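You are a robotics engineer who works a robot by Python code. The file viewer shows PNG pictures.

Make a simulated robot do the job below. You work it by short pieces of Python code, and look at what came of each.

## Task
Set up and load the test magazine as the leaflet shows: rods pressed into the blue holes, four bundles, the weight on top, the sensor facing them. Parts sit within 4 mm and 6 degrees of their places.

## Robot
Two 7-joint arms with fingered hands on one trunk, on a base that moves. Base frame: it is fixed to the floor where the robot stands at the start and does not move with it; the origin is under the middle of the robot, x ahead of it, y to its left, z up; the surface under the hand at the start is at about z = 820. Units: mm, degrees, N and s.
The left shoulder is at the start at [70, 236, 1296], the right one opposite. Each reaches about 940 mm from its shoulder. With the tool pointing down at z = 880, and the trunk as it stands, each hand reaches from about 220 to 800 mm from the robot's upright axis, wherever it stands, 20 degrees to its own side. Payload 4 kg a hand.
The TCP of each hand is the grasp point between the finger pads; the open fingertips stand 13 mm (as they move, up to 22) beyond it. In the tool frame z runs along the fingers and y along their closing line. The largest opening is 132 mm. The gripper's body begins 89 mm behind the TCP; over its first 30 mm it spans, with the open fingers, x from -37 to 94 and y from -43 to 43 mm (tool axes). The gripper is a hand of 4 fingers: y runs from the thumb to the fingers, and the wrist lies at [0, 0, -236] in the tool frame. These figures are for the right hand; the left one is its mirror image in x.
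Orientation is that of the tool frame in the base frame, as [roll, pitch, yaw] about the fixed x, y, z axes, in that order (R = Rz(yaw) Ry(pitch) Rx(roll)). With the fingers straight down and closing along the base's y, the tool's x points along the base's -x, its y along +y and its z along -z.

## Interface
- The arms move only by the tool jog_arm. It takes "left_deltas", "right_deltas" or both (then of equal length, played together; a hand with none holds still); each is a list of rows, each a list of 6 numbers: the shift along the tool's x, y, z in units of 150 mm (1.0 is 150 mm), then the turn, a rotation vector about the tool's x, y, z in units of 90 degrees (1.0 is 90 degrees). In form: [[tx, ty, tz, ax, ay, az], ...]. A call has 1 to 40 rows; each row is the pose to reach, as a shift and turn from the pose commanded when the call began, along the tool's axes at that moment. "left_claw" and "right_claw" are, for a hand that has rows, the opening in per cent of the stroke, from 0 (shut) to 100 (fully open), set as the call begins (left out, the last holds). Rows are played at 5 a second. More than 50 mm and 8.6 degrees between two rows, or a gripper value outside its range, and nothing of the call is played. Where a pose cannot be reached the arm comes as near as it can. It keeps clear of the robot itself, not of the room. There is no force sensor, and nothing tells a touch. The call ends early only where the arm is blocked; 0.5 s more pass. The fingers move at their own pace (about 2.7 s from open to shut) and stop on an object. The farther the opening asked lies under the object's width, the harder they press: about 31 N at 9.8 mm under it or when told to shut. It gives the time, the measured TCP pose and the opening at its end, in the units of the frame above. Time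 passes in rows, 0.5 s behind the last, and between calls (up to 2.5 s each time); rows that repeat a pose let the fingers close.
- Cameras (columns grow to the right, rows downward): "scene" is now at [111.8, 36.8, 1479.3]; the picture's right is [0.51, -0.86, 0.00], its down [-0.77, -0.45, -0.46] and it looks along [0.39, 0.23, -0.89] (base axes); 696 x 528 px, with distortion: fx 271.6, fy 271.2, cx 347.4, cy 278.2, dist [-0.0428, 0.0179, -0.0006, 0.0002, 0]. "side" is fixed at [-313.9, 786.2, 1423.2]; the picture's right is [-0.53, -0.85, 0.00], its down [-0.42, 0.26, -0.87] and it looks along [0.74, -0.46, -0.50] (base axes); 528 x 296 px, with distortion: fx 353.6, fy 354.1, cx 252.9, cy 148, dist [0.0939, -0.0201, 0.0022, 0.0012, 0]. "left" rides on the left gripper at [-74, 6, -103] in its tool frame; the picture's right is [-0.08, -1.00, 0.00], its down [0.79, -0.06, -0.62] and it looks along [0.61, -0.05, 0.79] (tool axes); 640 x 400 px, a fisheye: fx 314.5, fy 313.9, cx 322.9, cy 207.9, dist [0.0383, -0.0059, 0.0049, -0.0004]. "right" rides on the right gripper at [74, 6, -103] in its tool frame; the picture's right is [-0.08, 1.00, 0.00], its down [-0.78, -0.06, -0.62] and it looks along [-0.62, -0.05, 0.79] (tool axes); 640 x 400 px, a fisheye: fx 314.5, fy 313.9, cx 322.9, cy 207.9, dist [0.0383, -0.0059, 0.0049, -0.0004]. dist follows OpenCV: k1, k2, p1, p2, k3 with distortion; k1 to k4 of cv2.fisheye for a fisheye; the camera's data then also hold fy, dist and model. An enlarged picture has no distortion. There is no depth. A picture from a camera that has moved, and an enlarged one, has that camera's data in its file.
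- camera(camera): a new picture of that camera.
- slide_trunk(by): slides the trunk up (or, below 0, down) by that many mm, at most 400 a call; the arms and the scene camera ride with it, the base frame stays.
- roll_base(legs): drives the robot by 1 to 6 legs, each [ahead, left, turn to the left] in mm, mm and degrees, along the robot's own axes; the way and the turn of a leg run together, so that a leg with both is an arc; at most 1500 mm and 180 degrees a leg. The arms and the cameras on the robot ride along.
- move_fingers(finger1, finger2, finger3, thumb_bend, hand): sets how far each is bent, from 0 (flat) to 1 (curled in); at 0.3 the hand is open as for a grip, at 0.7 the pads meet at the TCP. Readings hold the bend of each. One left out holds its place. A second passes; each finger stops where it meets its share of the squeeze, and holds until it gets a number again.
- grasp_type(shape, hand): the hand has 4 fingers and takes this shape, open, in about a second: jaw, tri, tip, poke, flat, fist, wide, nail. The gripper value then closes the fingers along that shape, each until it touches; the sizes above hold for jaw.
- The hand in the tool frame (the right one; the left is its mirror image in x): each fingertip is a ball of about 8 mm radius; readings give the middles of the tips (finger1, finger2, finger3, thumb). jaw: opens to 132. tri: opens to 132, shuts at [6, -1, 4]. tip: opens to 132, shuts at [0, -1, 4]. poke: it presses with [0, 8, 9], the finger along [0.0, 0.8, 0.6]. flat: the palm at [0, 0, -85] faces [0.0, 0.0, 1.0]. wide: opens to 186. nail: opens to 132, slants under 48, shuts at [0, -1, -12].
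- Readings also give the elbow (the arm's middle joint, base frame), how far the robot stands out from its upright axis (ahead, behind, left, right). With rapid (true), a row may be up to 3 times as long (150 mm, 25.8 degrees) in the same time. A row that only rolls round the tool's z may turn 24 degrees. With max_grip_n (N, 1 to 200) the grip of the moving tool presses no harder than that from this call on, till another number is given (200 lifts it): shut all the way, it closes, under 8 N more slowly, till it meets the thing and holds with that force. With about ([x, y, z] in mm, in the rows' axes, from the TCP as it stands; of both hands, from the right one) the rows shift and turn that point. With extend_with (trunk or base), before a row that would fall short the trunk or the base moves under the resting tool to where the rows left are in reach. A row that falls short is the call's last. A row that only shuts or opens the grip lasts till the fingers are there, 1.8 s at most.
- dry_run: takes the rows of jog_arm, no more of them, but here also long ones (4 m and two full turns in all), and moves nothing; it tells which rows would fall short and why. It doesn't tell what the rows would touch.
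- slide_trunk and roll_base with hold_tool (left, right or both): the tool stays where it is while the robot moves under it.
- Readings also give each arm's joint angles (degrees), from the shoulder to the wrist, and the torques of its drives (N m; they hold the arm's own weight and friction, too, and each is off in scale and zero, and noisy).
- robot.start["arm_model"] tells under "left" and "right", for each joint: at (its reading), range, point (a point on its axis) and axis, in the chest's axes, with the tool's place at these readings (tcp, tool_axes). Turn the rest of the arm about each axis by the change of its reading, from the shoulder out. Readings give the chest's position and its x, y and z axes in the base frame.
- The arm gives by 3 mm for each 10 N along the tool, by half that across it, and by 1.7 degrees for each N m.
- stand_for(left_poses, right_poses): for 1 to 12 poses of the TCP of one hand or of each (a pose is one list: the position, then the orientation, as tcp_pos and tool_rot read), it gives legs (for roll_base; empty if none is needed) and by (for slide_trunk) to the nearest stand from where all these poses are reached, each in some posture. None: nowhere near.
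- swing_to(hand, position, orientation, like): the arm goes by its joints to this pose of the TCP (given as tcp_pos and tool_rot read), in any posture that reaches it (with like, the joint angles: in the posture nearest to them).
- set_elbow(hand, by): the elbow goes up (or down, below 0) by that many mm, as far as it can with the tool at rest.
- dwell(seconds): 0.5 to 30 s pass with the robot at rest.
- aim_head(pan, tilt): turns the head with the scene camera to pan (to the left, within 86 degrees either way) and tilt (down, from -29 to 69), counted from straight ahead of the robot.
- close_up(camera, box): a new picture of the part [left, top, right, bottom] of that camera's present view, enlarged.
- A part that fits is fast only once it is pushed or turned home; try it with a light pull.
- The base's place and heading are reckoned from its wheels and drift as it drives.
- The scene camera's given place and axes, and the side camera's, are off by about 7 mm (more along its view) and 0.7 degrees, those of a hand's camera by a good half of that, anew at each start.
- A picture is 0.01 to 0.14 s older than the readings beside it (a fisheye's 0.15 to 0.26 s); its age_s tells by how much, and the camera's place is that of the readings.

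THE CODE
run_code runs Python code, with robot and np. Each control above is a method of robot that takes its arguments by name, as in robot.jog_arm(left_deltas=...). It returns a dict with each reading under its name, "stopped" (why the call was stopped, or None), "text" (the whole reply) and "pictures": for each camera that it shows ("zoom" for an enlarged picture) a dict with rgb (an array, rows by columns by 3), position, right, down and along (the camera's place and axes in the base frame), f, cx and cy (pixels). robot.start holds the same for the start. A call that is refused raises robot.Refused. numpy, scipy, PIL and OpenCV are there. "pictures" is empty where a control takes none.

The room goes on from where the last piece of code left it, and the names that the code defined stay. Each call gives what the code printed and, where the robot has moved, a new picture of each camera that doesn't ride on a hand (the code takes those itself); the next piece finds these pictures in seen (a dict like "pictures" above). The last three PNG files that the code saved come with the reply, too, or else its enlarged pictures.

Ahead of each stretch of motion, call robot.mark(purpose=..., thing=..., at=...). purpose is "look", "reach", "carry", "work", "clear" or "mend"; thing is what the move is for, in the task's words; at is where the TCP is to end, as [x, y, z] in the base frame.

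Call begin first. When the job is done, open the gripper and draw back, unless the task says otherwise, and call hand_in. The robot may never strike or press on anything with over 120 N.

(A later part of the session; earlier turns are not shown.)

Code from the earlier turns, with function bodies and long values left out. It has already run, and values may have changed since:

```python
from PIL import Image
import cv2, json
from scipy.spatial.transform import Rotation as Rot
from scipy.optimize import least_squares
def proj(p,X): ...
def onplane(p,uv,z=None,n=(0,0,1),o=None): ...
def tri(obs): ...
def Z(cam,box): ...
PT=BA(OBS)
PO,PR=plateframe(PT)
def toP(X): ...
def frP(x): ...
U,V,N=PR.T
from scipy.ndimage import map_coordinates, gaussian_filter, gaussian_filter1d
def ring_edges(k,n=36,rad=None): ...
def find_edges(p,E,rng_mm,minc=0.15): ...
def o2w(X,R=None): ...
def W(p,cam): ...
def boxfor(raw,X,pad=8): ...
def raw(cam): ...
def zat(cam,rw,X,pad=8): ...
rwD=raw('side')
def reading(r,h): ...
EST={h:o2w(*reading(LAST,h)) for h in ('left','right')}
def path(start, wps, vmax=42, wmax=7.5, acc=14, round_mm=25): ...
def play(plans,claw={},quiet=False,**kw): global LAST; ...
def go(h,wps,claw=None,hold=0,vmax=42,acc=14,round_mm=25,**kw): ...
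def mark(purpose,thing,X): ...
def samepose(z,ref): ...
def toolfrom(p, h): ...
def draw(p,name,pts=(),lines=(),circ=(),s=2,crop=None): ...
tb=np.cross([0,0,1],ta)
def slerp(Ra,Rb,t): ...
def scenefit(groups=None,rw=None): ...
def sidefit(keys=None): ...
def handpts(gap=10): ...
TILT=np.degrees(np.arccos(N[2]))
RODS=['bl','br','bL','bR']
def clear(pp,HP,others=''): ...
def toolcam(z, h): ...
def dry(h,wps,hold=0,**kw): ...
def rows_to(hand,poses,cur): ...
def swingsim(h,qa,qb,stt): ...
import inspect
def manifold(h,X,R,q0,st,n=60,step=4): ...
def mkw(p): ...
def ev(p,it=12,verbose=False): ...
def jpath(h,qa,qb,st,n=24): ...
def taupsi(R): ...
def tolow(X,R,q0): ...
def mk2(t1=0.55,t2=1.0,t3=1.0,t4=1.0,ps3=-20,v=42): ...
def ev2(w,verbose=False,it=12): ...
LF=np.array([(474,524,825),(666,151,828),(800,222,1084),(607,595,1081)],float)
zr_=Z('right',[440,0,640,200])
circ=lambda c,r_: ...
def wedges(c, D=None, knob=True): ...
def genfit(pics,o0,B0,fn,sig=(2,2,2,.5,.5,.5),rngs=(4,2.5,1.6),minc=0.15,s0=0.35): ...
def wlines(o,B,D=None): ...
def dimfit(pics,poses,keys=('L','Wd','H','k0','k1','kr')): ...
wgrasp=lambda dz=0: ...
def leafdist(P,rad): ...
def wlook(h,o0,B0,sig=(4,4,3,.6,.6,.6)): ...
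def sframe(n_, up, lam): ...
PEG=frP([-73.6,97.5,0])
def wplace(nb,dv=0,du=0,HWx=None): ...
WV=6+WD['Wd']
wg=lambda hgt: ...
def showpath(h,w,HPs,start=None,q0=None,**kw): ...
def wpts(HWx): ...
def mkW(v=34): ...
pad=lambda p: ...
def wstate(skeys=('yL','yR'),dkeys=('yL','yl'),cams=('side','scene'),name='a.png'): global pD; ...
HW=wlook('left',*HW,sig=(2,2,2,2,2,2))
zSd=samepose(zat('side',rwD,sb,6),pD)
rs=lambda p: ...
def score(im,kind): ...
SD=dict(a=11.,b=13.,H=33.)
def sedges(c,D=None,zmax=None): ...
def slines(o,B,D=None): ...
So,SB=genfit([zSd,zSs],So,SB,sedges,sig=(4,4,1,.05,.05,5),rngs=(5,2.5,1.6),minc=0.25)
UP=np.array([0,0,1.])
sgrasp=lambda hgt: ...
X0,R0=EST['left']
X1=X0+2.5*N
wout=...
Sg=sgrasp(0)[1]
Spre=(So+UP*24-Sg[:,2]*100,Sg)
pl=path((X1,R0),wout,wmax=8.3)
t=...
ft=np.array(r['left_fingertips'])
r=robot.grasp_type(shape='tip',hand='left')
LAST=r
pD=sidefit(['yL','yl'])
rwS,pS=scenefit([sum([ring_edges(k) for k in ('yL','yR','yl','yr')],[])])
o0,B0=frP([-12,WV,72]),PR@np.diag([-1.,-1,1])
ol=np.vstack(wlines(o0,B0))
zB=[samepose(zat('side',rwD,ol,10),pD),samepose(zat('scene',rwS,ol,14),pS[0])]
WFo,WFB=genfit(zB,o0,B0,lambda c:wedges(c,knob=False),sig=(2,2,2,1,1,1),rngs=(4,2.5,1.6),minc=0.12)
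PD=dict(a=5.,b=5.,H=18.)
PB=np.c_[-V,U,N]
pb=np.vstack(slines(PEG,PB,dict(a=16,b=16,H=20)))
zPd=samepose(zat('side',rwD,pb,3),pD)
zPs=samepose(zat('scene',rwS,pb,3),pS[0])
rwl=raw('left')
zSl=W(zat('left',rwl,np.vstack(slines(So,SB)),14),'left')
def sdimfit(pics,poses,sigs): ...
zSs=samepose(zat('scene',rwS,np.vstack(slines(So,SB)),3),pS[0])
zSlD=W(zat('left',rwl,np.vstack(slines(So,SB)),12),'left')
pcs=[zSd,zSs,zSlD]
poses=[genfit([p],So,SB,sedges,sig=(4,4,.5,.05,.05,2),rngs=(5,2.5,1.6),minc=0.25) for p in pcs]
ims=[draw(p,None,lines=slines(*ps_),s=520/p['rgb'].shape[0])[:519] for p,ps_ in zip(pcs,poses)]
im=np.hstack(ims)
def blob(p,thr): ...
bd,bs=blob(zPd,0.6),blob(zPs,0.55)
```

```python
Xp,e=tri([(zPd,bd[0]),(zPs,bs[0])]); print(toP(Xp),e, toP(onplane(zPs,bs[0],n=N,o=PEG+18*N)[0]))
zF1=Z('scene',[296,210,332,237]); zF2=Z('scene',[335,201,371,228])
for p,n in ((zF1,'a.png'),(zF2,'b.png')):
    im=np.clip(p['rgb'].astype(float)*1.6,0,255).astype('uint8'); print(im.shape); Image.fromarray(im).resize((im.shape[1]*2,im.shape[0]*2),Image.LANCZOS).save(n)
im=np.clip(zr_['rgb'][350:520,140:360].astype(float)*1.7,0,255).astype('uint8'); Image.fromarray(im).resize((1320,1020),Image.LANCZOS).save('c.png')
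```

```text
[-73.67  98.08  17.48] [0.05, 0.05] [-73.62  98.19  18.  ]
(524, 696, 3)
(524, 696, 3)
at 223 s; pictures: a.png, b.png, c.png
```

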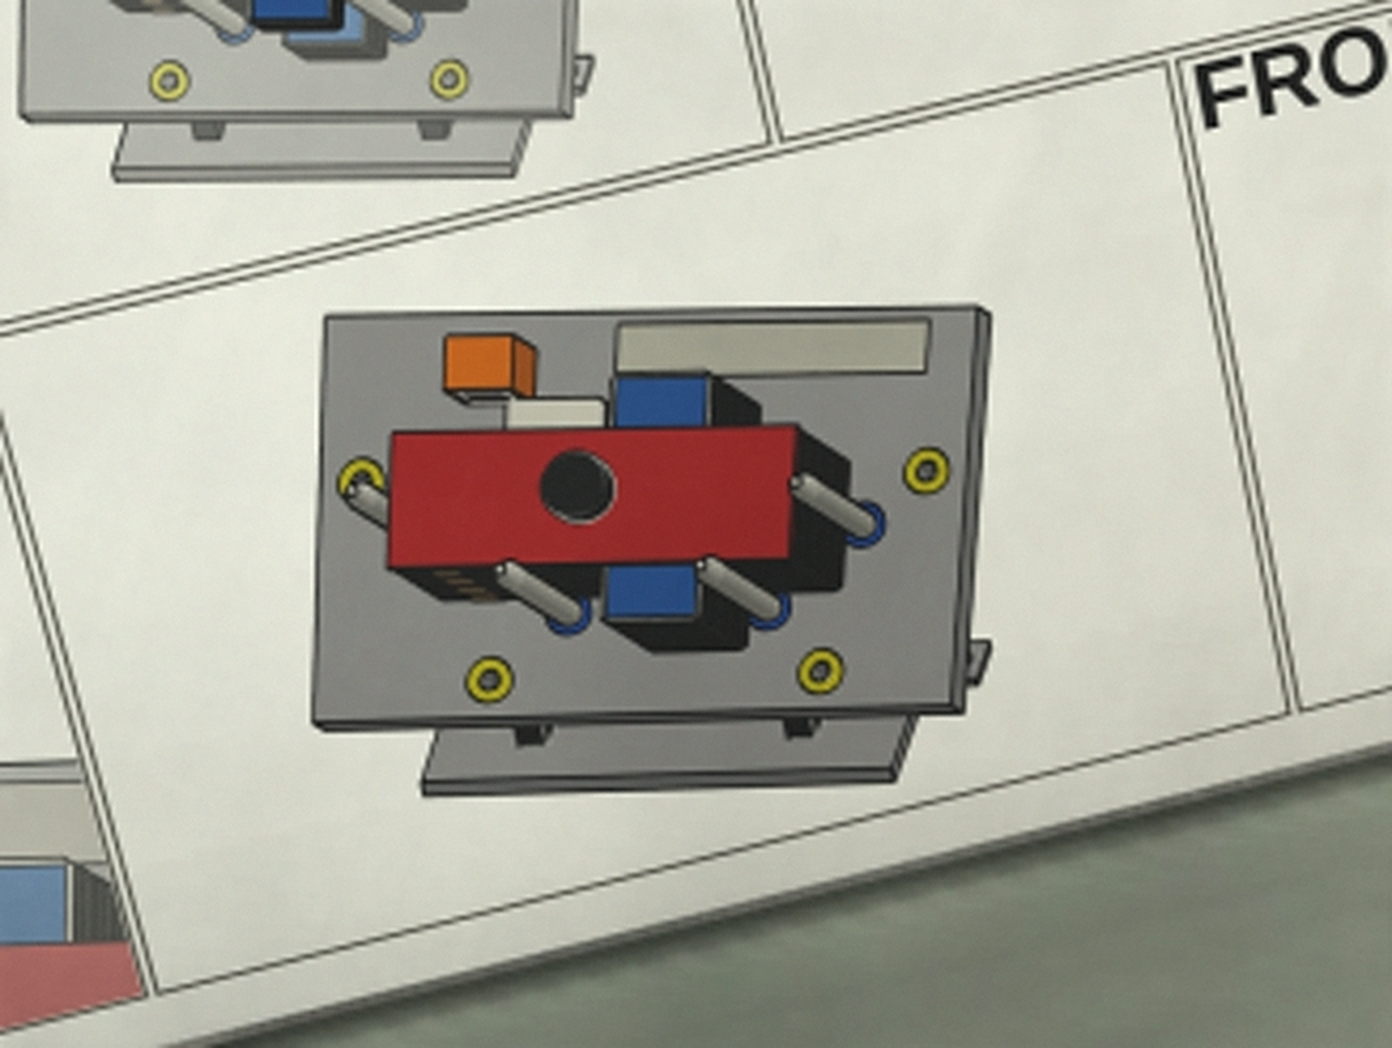

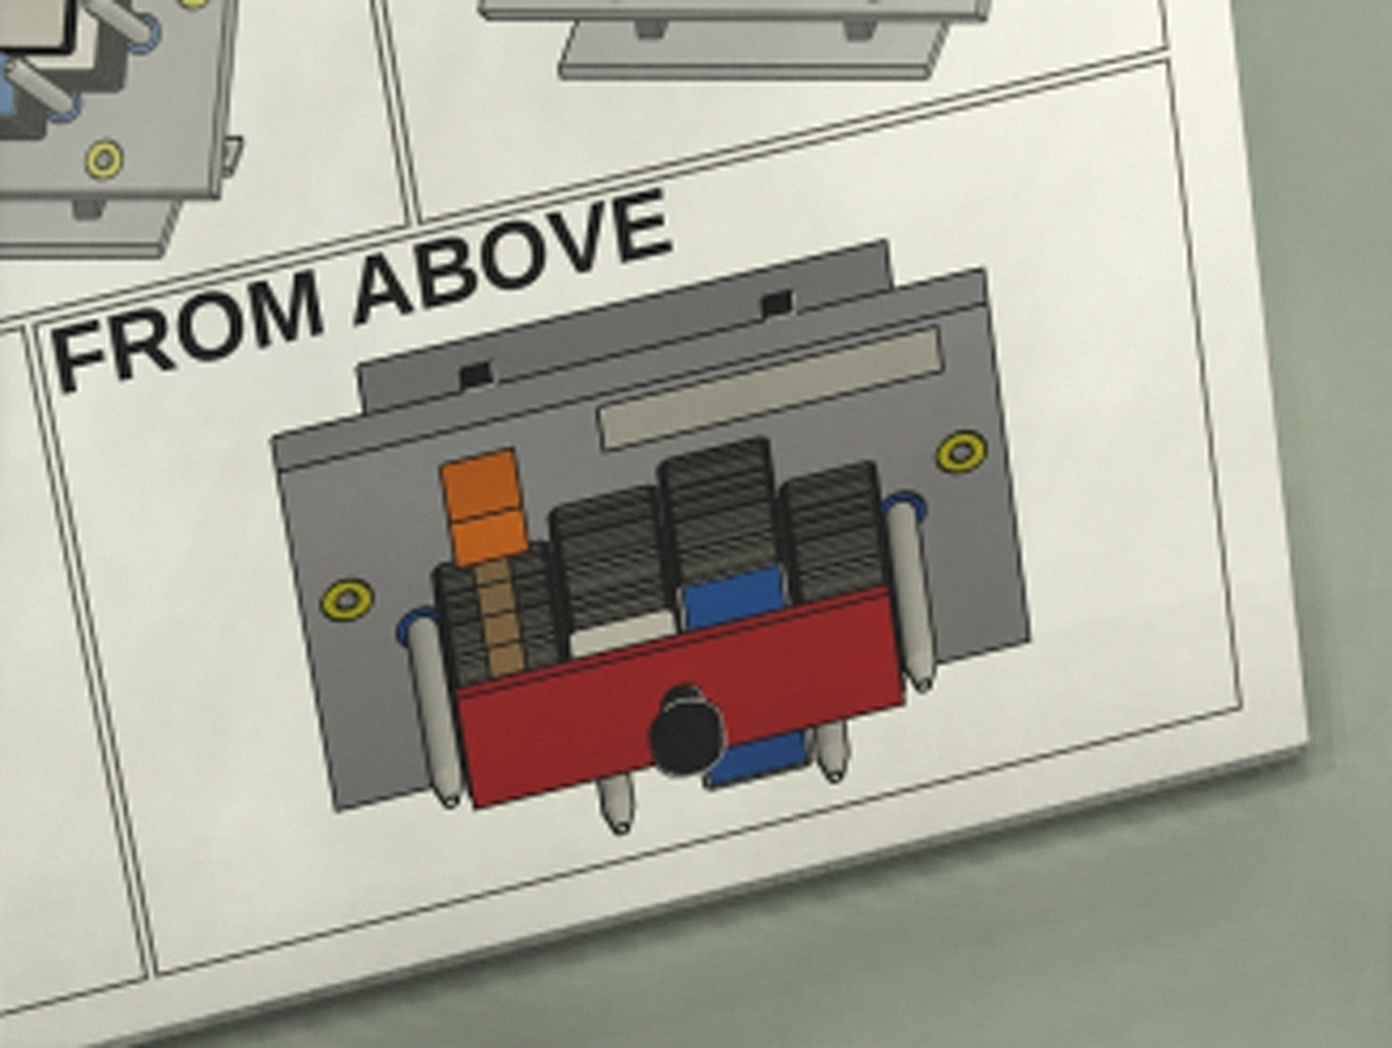

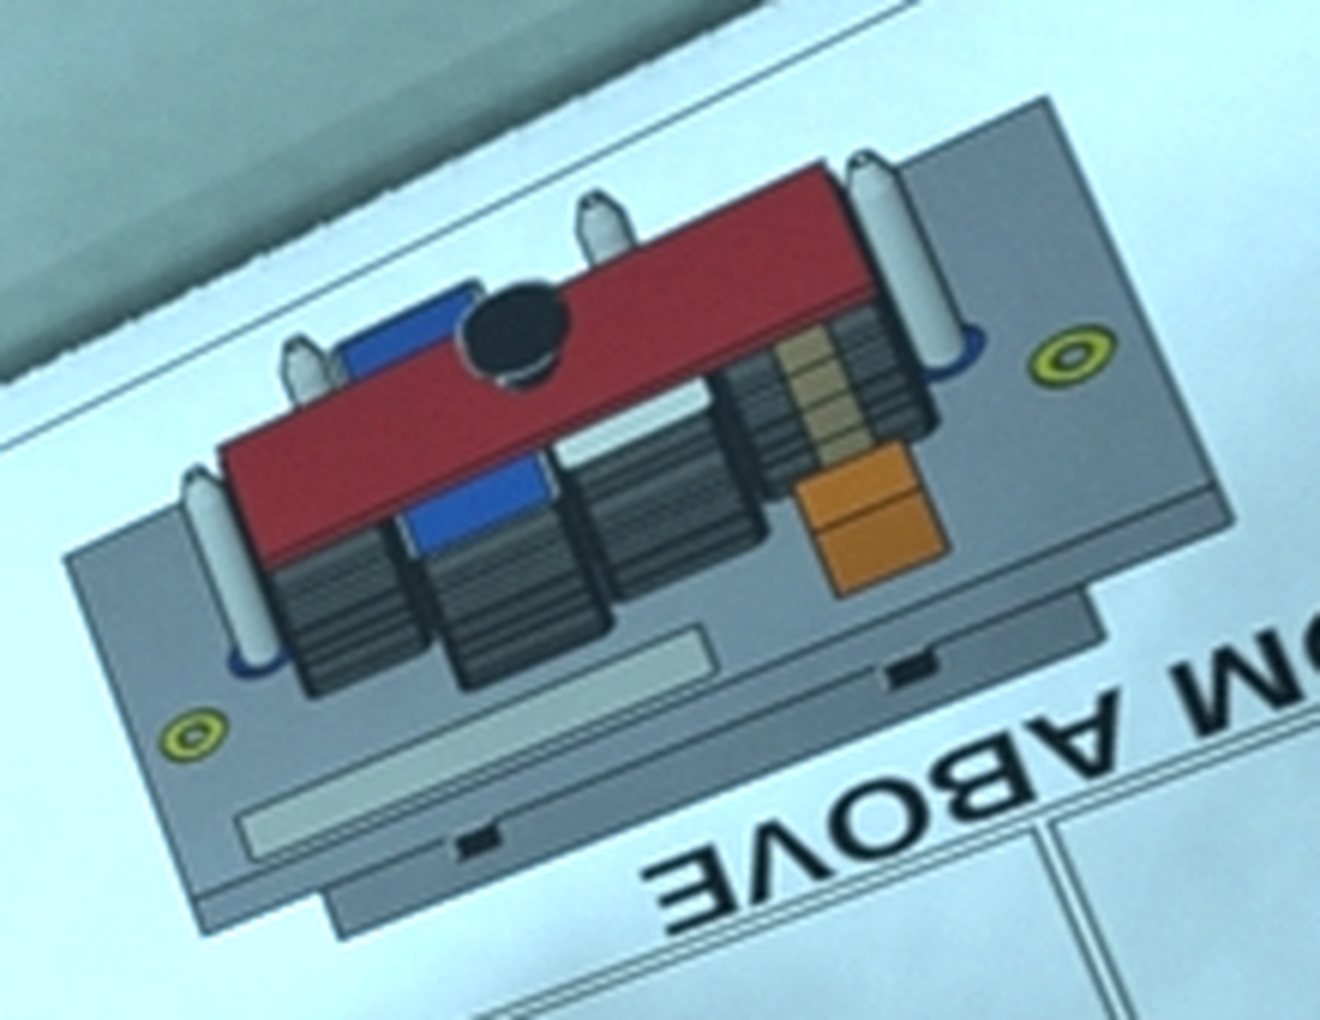

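```python
nL=np.cross(LF[1]-LF[0],LF[3]-LF[0]); nL/=np.linalg.norm(nL); e1=(LF[1]-LF[0])/np.linalg.norm(LF[1]-LF[0]); e2=np.cross(nL,e1)
def rect(p,uv): X=onplane(p,(np.array(uv,float)+0.5)/2-0.5,n=nL,o=LF[0]); return np.c_[(X-LF[0])@e1,(X-LF[0])@e2]
P3=lambda k,n=0:toP(PT[k])+[0,0,n]
A1=[(P3('yL'),(361,481)),(P3('yR'),(926,470)),(P3('yl'),(489,679)),(P3('yr'),(821,671)),(P3('bR'),(862,523)),(P3('bl'),(567,612)),(P3('br'),(768,607)),(P3('bL',104.3),(353,490)),(P3('bR',104.3),(797,482)),(P3('bl',104.3),(502,570)),(P3('br',104.3),(703,566))]
A2=[(P3('yL'),(346,600)),(P3('yR'),(961,452)),(P3('bL'),(421,628)),(P3('bR'),(904,510)),(P3('bL',104.3),(451,801)),(P3('bR',104.3),(923,685)),(P3('bl',104.3),(621,828)),(P3('br',104.3),(836,775))]
Ms=[]
for p,A in ((zF1,A1),(zF2,A2)):
    X=np.c_[np.array([a[0] for a in A]),np.ones(len(A))]; y=rect(p,[a[1] for a in A]); M=np.linalg.lstsq(X,y,rcond=None)[0]; Ms.append(M); print(np.round(M.T,3),np.abs(X@M-y).max()/np.linalg.norm(M[0]))
def tri2(u1,u2):
    y=np.r_[rect(zF1,[u1])[0]-Ms[0][3],rect(zF2,[u2])[0]-Ms[1][3]]; A=np.vstack([Ms[0][:3].T,Ms[1][:3].T]); return np.linalg.lstsq(A,y,rcond=None)[0]
St=np.array([tri2(a,b) for a,b in [((446,336),(450,523)),((514,335),(522,507)),((512,390),(529,551)),((444,391),(457,567))]]); print(St,St.mean(0))
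print('base',tri2((537,350),(514,449)))
Wt=np.array([tri2(a,b) for a,b in [((393,433),(459,698)),((796,426),(889,595)),((790,558),(904,705)),((387,567),(474,808))]]); print(Wt,Wt.mean(0))
```

```text
[[  0.29   0.08  -0.07 185.19]
 [ -0.07   0.3    0.07  39.38]] 0.510256504196921
[[  0.35  -0.    -0.   340.63]
 [  0.     0.27  -0.22  34.22]] 0.8785442819598295
[[-86.92 108.91  33.07]
 [-59.45 108.76  33.49]
 [-59.62  86.47  33.01]
 [-87.18  86.66  32.61]] [-73.29  97.7   33.05]
base [-59.14 108.42  -0.68]
[[-94.59  61.98  78.8 ]
 [ 71.53  61.73  79.32]
 [ 71.54   6.43  80.28]
 [-95.87   6.66  79.22]] [-11.85  34.2   79.41]
at 223 s; pictures: none, as the robot has not moved
```

```python
def rectplate(p,n=0,s=4,ur=(-160,140),vr=(-60,140)):
    uu,vv=np.meshgrid(np.arange(ur[0],ur[1],1/s),np.arange(vr[1],vr[0],-1/s)); X=PO+uu[...,None]*U+vv[...,None]*V+n*N
    uv=proj(p,X.reshape(-1,3)).reshape(uu.shape+(2,)).astype('float32'); return cv2.remap(p['rgb'].astype('uint8'),uv[...,0],uv[...,1],cv2.INTER_CUBIC)
zpl=samepose(zat('scene',rwS,np.array([frP([u,v,0]) for u in (-150,130) for v in (-50,130)]),2),pS[0])
im=rectplate(zpl); Image.fromarray(np.clip(im*1.5,0,255).astype('uint8')).save('a.png')
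g=im.astype(float); k=g[...,2]-g[...,1]
for nm,prof,off,sg in [('top',k[:120,100:300].mean(1),140,-1),('bot',k[680:,80:200].mean(1),140-170,-1),('left',k[150:250,:120].mean(0),-160,1),('right',k[500:680,1080:].mean(0),110,1)]:
    gr=np.abs(gaussian_filter1d(prof,2,order=1)); print(nm,off+sg*gr.argmax()/4)
print(TILT)
# the leaflet's top view, in the leaflet's own plane
def rectleaf(p,c,half,s):
    xx,yy=np.meshgrid(np.arange(-half[0],half[0],1/s),np.arange(half[1],-half[1],-1/s)); X=LF[0]+(c[0]+xx[...,None])*e1+(c[1]+yy[...,None])*e2
    uv=proj(p,X.reshape(-1,3)).reshape(xx.shape+(2,)).astype('float32'); return cv2.remap(np.clip(p['rgb']*1.6,0,255).astype('uint8'),uv[...,0],uv[...,1],cv2.INTER_CUBIC)
imL=rectleaf(zF2,(337,42),(54,40),12); Image.fromarray(imL).save('b.png'); print(np.round(Ms[1].T,4))
```

```text
top 125.5
bot -43.75
left -146.5
right 122.5
40.05573613338439
[[  0.35  -0.    -0.   340.63]
 [  0.     0.26  -0.22  34.22]]
at 223 s; pictures: a.png, b.png
```

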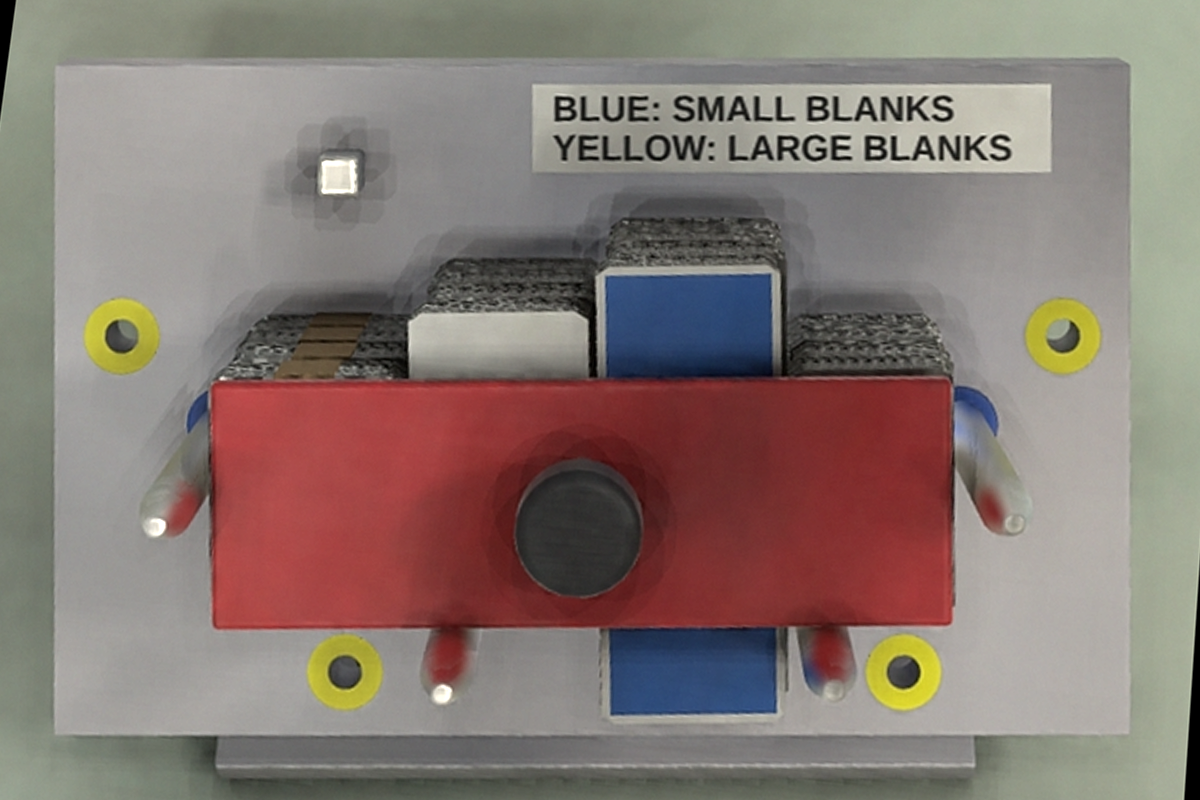

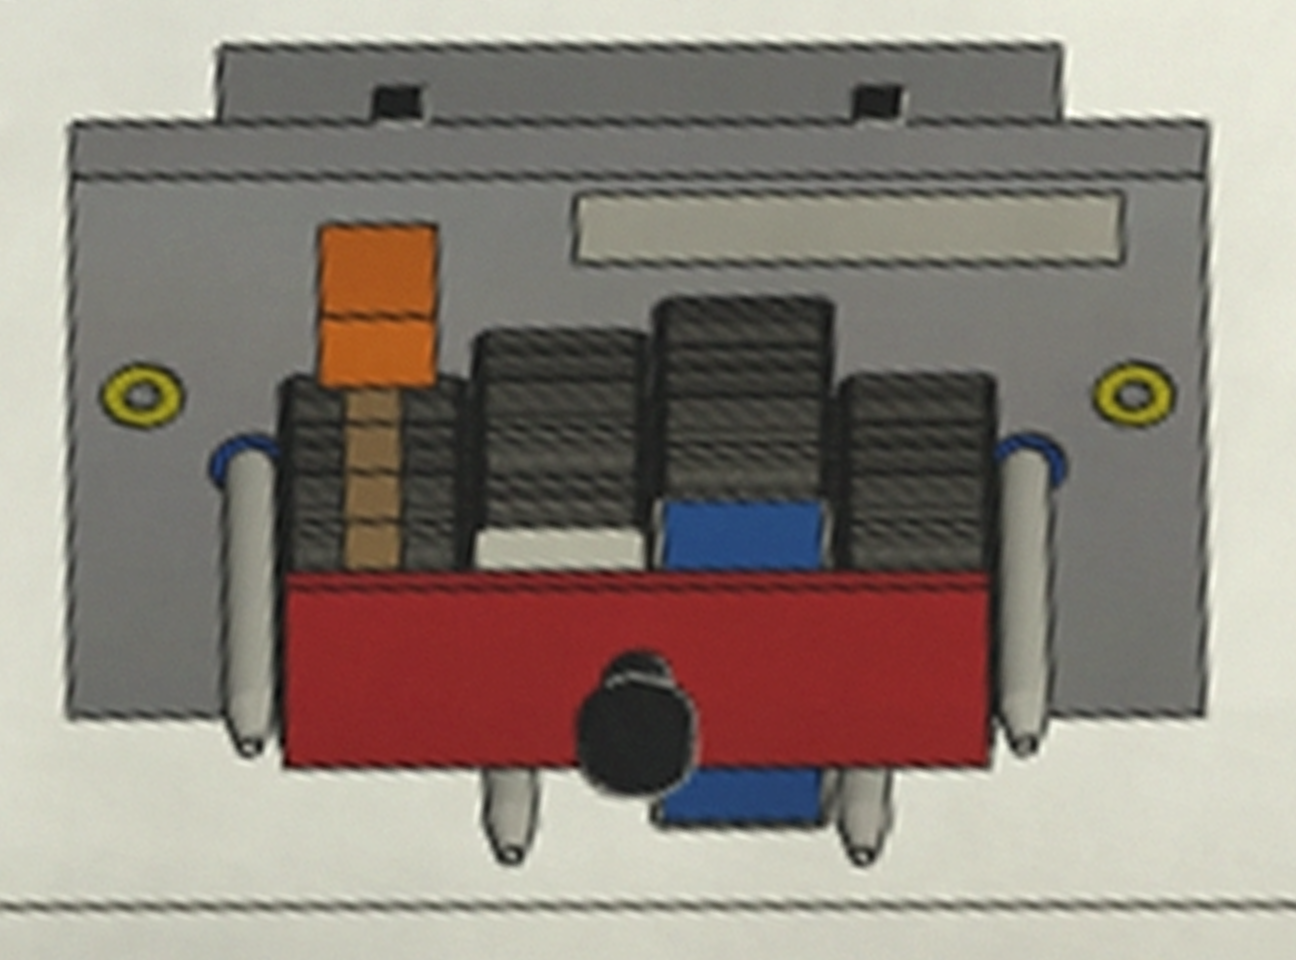

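```python
PEG=frP([-73.65,98.1,0])
def slook(o0,B0,sig=(4,4,4,.5,.5,.8),name='b.png',pad=10):
    rw=raw('left'); tc=toolcam(rw,'left'); z=toolcam(Z('left',boxfor(tc,np.vstack(slines(o0,B0)),pad)),'left')
    o,B=genfit([z],o0,B0,sedges,sig=sig,rngs=(5,2.5,1.6),minc=0.25,s0=0.2)
    cs=[(np.array(f),8) for f in LAST['left_fingertips']]
    a=draw(tc,None,lines=slines(o,B),circ=cs,s=1.4); b=draw(z,None,lines=slines(o,B),s=560/z['rgb'].shape[0])
    Image.fromarray(np.hstack([a[:559],b[:559]])).resize((1400,int(559*1400/(a.shape[1]+b.shape[1]))),Image.LANCZOS).save(name)
    ST=Sg.T@SB; print('sensor underside in tool',o,'grip point',o+B[:,2]*GH,'turn',np.degrees(Rot.from_matrix(B@ST.T).as_rotvec())); return o,B
GH=20.; So=So+SB@[-0.3,0,0]
X,R=toolfrom(W(rwl,'left'),'left'); o_,B_=poses[2]; HS=slook(R.T@(o_-X),R.T@B_)
Rn=slerp(EST['left'][1],SB@HS[1].T,0.4); Xn=So-Rn@HS[0]; print('re-anchor',EST['left'][1].T@(Xn-EST['left'][0])); EST['left']=(Xn*0.8+EST['left'][0]*0.2,Rn)
sg=lambda back:(So+UP*GH-Sg@[0,-0.5,4.8+back],Sg)
w=[sg(40)+(16,),sg(11)+(9,)]
if dry('left',w):
    mark('reach','sensor',sg(0)[0])
    r=go('left',w,claw=37,hold=2); print(r['left_fingertips'])
    X,R=EST['left']; HS=slook(R.T@(So-X),R.T@SB)
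```

```text
genfit [ 0.12 -0.05 -0.35 -0.1   0.31 -0.06] [(54, 54, 0.09)]
sensor underside in tool [ -6.38   2.27 121.96] grip point [ -2.05   2.11 102.43] turn [-0.54 -0.5   0.34]
re-anchor [ 0.69 -1.83  1.43]
8 every row is in reach
left rows 10 stopped None meas-est(tool) [-3.24 -3.16  1.2 ] [-0.31  0.01  0.54] gap 49.7 q [  70.   16. -120.   31.  -60.   28. -122.] chest z 1444.1
[[-22.9, 103.5, -12.0], [0.6, 31.1, 5.1], [23.3, 102.2, -12.5], [0.3, -35.4, 3.1]]
genfit [-0.41 -2.58  1.48 -0.17  0.78  0.13] [(54, 54, 0.06)]
sensor underside in tool [-4.24  2.08 33.84] grip point [ 0.18  2.01 14.33] turn [-0.14 -0.78 -0.16]
at 225 s; pictures: scene, side, b.png
```

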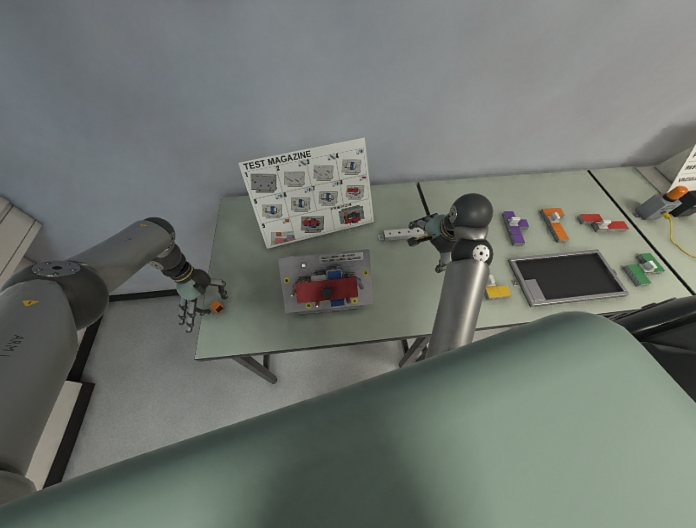

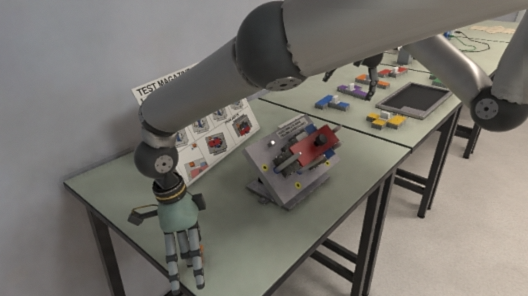

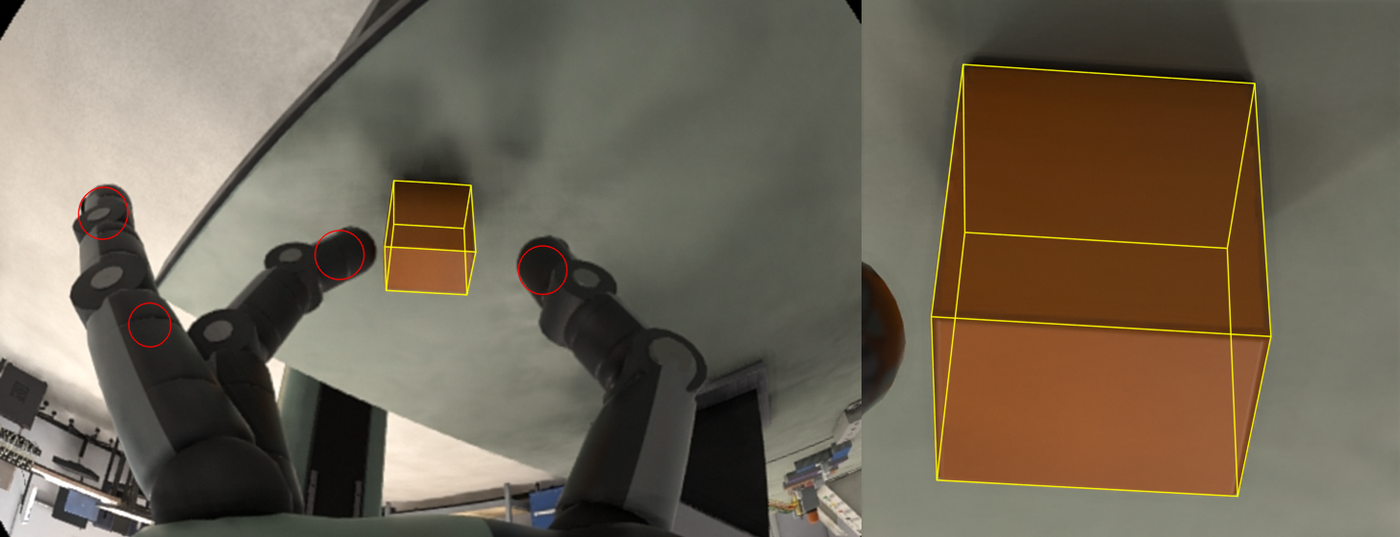

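```python
X,R=EST['left']; gp=HS[0]+HS[1][:,2]*GH
EST['left']=(So+UP*GH-R@gp,R); G=(EST['left'][0]+R@[0.1,2.4,9.4],R)
r=play({'left':path(EST['left'],[G+(5,)])})
r=play({'left':[G]*8},{'left':0}); print(r['left_fingertips'],r['left_bend'])
HS=slook(HS[0]-[0.1,2.4,9.4],HS[1],sig=(3,3,3,2,1,1))
```

```text
left rows 2 stopped None meas-est(tool) [-3.77  1.14 -1.3 ] [-0.31  0.01  0.54] gap 48.8 q [  69.   15. -121.   30.  -59.   28. -122.] chest z 1444.1
left rows 8 stopped None meas-est(tool) [-2.23  1.28 -2.71] [-0.31  0.01  0.54] gap 24.3 q [  69.   16. -120.   30.  -59.   28. -122.] chest z 1444.1
[[-23.4, 84.5, 1.6], [-0.2, 19.3, 4.6], [23.2, 83.5, 2.4], [-0.6, -19.0, 2.6]] [0.18, 0.63, 0.18, 0.63]
genfit [-0.13 -1.04 -0.3   1.92  0.46  0.64] [(47, 48, 0.05)]
sensor underside in tool [-4.53  0.72 24.7 ] grip point [0.05 1.33 5.24] turn [ 1.87 -1.24 -0.37]
at 229 s; pictures: scene, side, b.png
```

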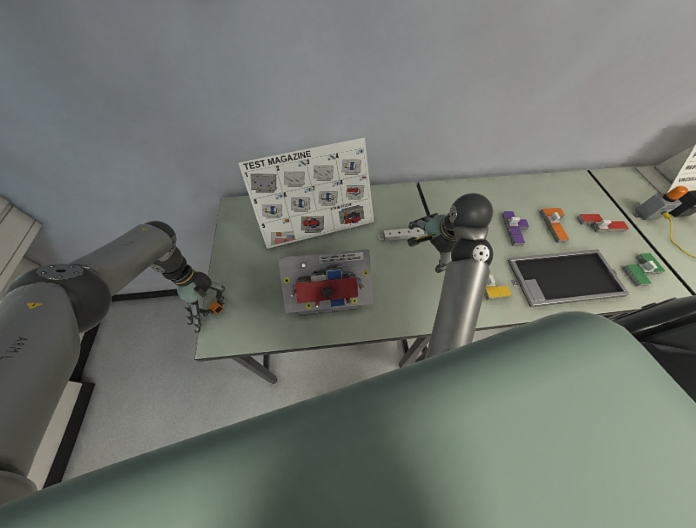

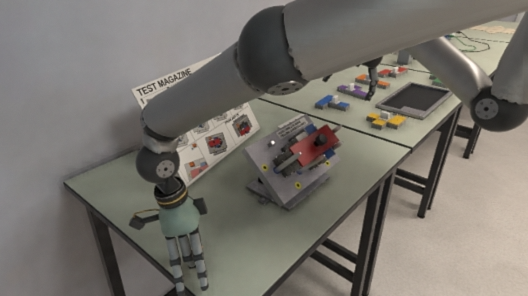

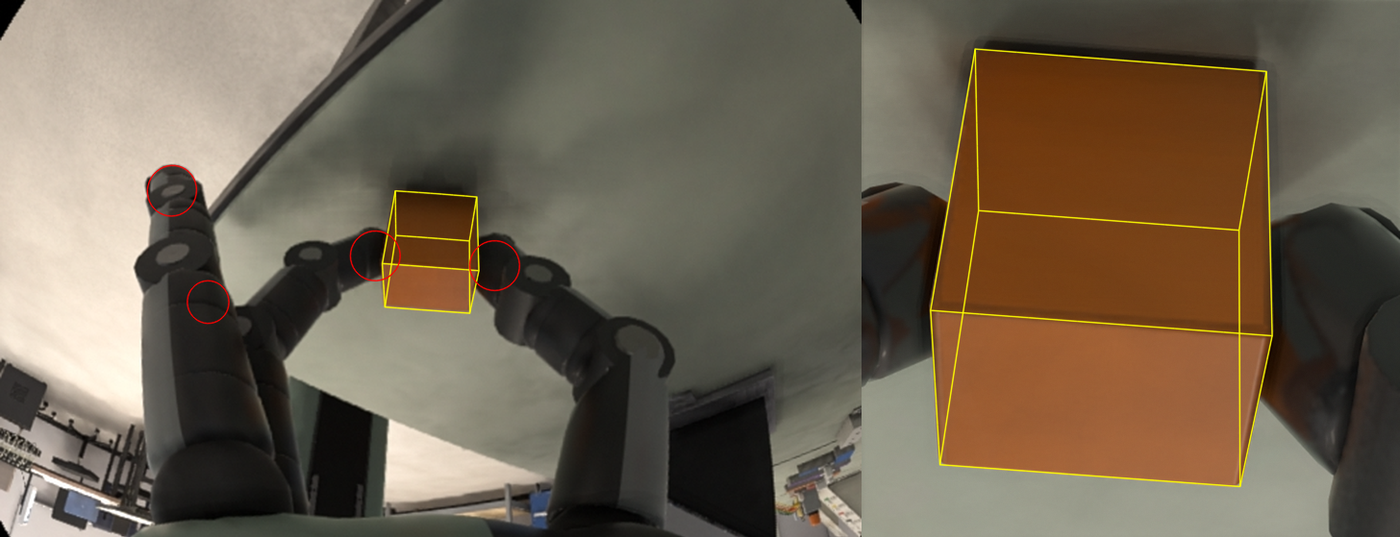

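```python
def splace(nb,du=0,dv=0,HSx=None):
    o1,B1=HS if HSx is None else HSx; R=PB@B1.T; return PEG+N*nb+U*du+V*dv-R@o1,R
BOX=[((-98,-50),(5,62.5),77),((-51,-8),(5,76.5),72),((-8.5,35),(-19,86.5),72),((34,74),(5,62.5),77),((-27,3),(17,47),107)]
def stackdist(P,rad):
    Q=toP(P); m=1e9
    for (u0,u1),(v0,v1),n1 in BOX:
        d=np.c_[np.maximum(u0-Q[:,0],Q[:,0]-u1),np.maximum(v0-Q[:,1],Q[:,1]-v1),Q[:,2]-n1]; m=min(m,(np.linalg.norm(np.maximum(d,0),axis=1)+np.minimum(d.max(1),0)-rad).min())
    return m
def tippts(gap):
    H_=handpts(gap); keep=~((np.abs(H_[:,0])==23)&(H_[:,2]>-90)); L=list(H_[keep]*[-1,1,1,1])
    for x in (-23,23):
        for a,b,r_ in (((84,3),(80,-20),10),((80,-20),(66,-45),11),((66,-45),(32,-82),11)):
            for t in np.linspace(0,1,5): L.append([x,a[0]*(1-t)+b[0]*t,a[1]*(1-t)+b[1]*t,r_])
    return np.array(L,float)
X,R=EST['left']
wS=[(X+UP*25,R,12),(X+UP*120-45*tb,slerp(R,splace(0)[1],0.4)),(splace(75,-95,0)[0],slerp(R,splace(0)[1],0.88)),splace(55,-12,2)+(26,),splace(32,0,0)+(10,)]
pp,tr=showpath('left',wS,[tippts(26)]); print([round(stackdist(X_+tippts(26)[:,:3]@R_.T,tippts(26)[:,3])) for X_,R_ in pp])
for g_ in (26,40):
    X_,R_=splace(0); H_=tippts(g_); print(g_,stackdist(X_+H_[:,:3]@R_.T,H_[:,3]),clear([(X_,R_)],H_))
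print(dry('left',wS+[splace(-8)+(10,)]))
```

```text
[-373.   -7.  -49.] [  70.   15. -124.   31.  -58.   31. -119.] 0.0 23 141 [(225, 188, 18)] 215
[-372.    0.  -40.] [  72.   17. -122.   36.  -58.   28. -118.] 0.0 25 148 [(223, 186, 30)] 218
[-367.    9.  -30.] [  74.   21. -119.   45.  -59.   21. -118.] 0.0 25 159 [(215, 178, 43)] 221
[-357.   23.  -14.] [  77.   26. -116.   58.  -58.   13. -116.] 0.0 26 171 [(202, 164, 64)] 227
[-344.   41.    8.] [  81.   31. -115.   71.  -58.    5. -115.] 0.0 26 181 [(187, 147, 93)] 238
[-328.   59.   30.] [  84.   34. -115.   81.  -58.   -2. -114.] 0.0 26 187 [(172, 132, 121)] 250
[-295.   71.   48.] [  87.   34. -115.   90.  -58.   -8. -112.] 0.0 26 187 [(141, 108, 140)] 258
[-258.   79.   63.] [  88.   32. -115.   97.  -58.  -15. -109.] 0.0 26 184 [(109, 89, 155)] 267
[-221.   87.   78.] [  90.   28. -115.  103.  -59.  -20. -107.] 0.0 25 179 [(81, 79, 172)] 281
[-185.   95.   93.] [  92.   24. -116.  107.  -60.  -25. -104.] 0.0 24 171 [(63, 79, 188)] 293
[-158.   99.   97.] [  93.   20. -116.  108.  -61.  -27. -101.] 0.0 23 163 [(54, 82, 195)] 291
[-133.  100.   92.] [  93.   16. -117.  106.  -61.  -28. -100.] 0.0 23 155 [(50, 77, 191)] 284
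[-108.  101.   86.] [  92.   12. -117.  104.  -61.  -30. -100.] 0.0 23 147 [(52, 71, 188)] 279
[-88. 101.  81.] [  91.    8. -117.  102.  -61.  -31.  -99.] 0.0 23 140 [(51, 66, 184)] 276
[-81. 101.  73.] [  90.    7. -117.  100.  -61.  -31. -100.] 0.0 23 138 [(51, 59, 179)] 271
[-76. 100.  65.] [  89.    7. -116.   98.  -60.  -31. -102.] 0.0 24 136 [(50, 50, 171)] 264
[-72.  99.  57.] [  87.    6. -116.   96.  -60.  -32. -103.] 0.0 24 135 [(46, 42, 165)] 257
[231, 231, 224, 211, 194, 177, 143, 107, 76, 56, 43, 31, 28, 18, 14, 12, 12]
26 9.878042366147579 [(43, 10, 141)]
40 9.878042366147579 [(43, 10, 141)]
21 every row is in reach
True
at 229 s; pictures: scene, side
```

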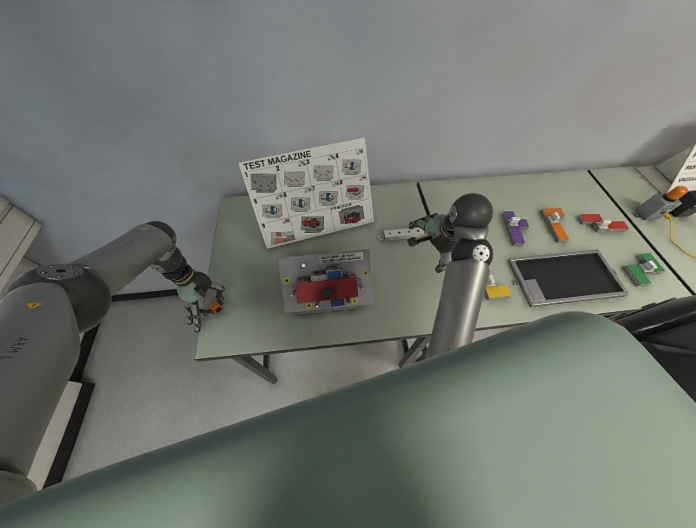

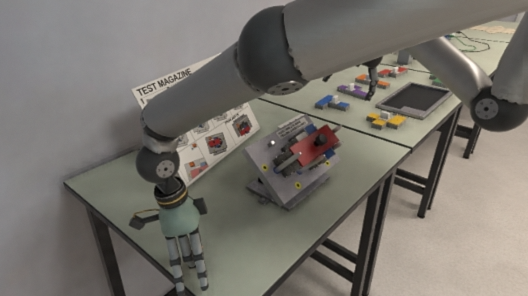

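```python
X,R=EST['left']
wS=[(X+UP*25,R,12),(X+UP*120-45*tb,slerp(R,splace(0)[1],0.4)),(splace(75,-95,6)[0],slerp(R,splace(0)[1],0.88)),splace(56,-12,7)+(26,),splace(33,0,2)+(10,)]
mark('carry','sensor',splace(0)[0])
r=go('left',wS,hold=3); print(r['left_fingertips'])
HS=slook(*HS,sig=(3,3,3,3,3,2),pad=30)
X,R=o2w(*reading(r,'left')); o0,B0=X+R@HS[0],R@HS[1]; print(toP(o0)-toP(PEG))
pD=sidefit(['yl']); rwS,pS=scenefit([sum([ring_edges(k) for k in ('yR','yl','yr')],[])])
ol=np.vstack(slines(o0,B0)+slines(PEG,PB,PD)); zB=[samepose(zat('side',rwD,ol,8),pD),samepose(zat('scene',rwS,ol,10),pS[0])]
ims=[draw(p,None,lines=slines(o0,B0)+slines(PEG,PB,PD),s=1100/p['rgb'].shape[1]) for p in zB]
Image.fromarray(np.vstack([i[:,:1099] for i in ims])).save('a.png')
```

```text
left rows 20 stopped None meas-est(tool) [ 1.12  3.57 -1.92] [ 0.09 -0.09 -0.06] gap 24.3 q [  85.    8. -112.   98.  -63.  -34. -104.] chest z 1446.1
[[-23.4, 83.3, 1.7], [-0.2, 19.3, 4.6], [22.7, 82.7, 1.8], [-0.6, -19.0, 2.6]]
genfit [-0.23  0.24 -0.22  0.35  1.28  0.41] [(46, 46, 0.05)]
sensor underside in tool [-4.81  0.48 24.85] grip point [0.21 1.2  5.5 ] turn [ 2.3  -2.51 -0.71]
[-3.24  1.66 35.  ]
fit [ 0.31 -0.01  0.02  0.   -0.01  0.01] med 0.03 {'yl': 36}
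fit [-0.65  0.09  0.12 -0.05  0.09 -0.  ] med 0.02 {'yR': 36, 'yl': 36, 'yr': 36}
at 234 s; pictures: scene, side, b.png, a.png
```

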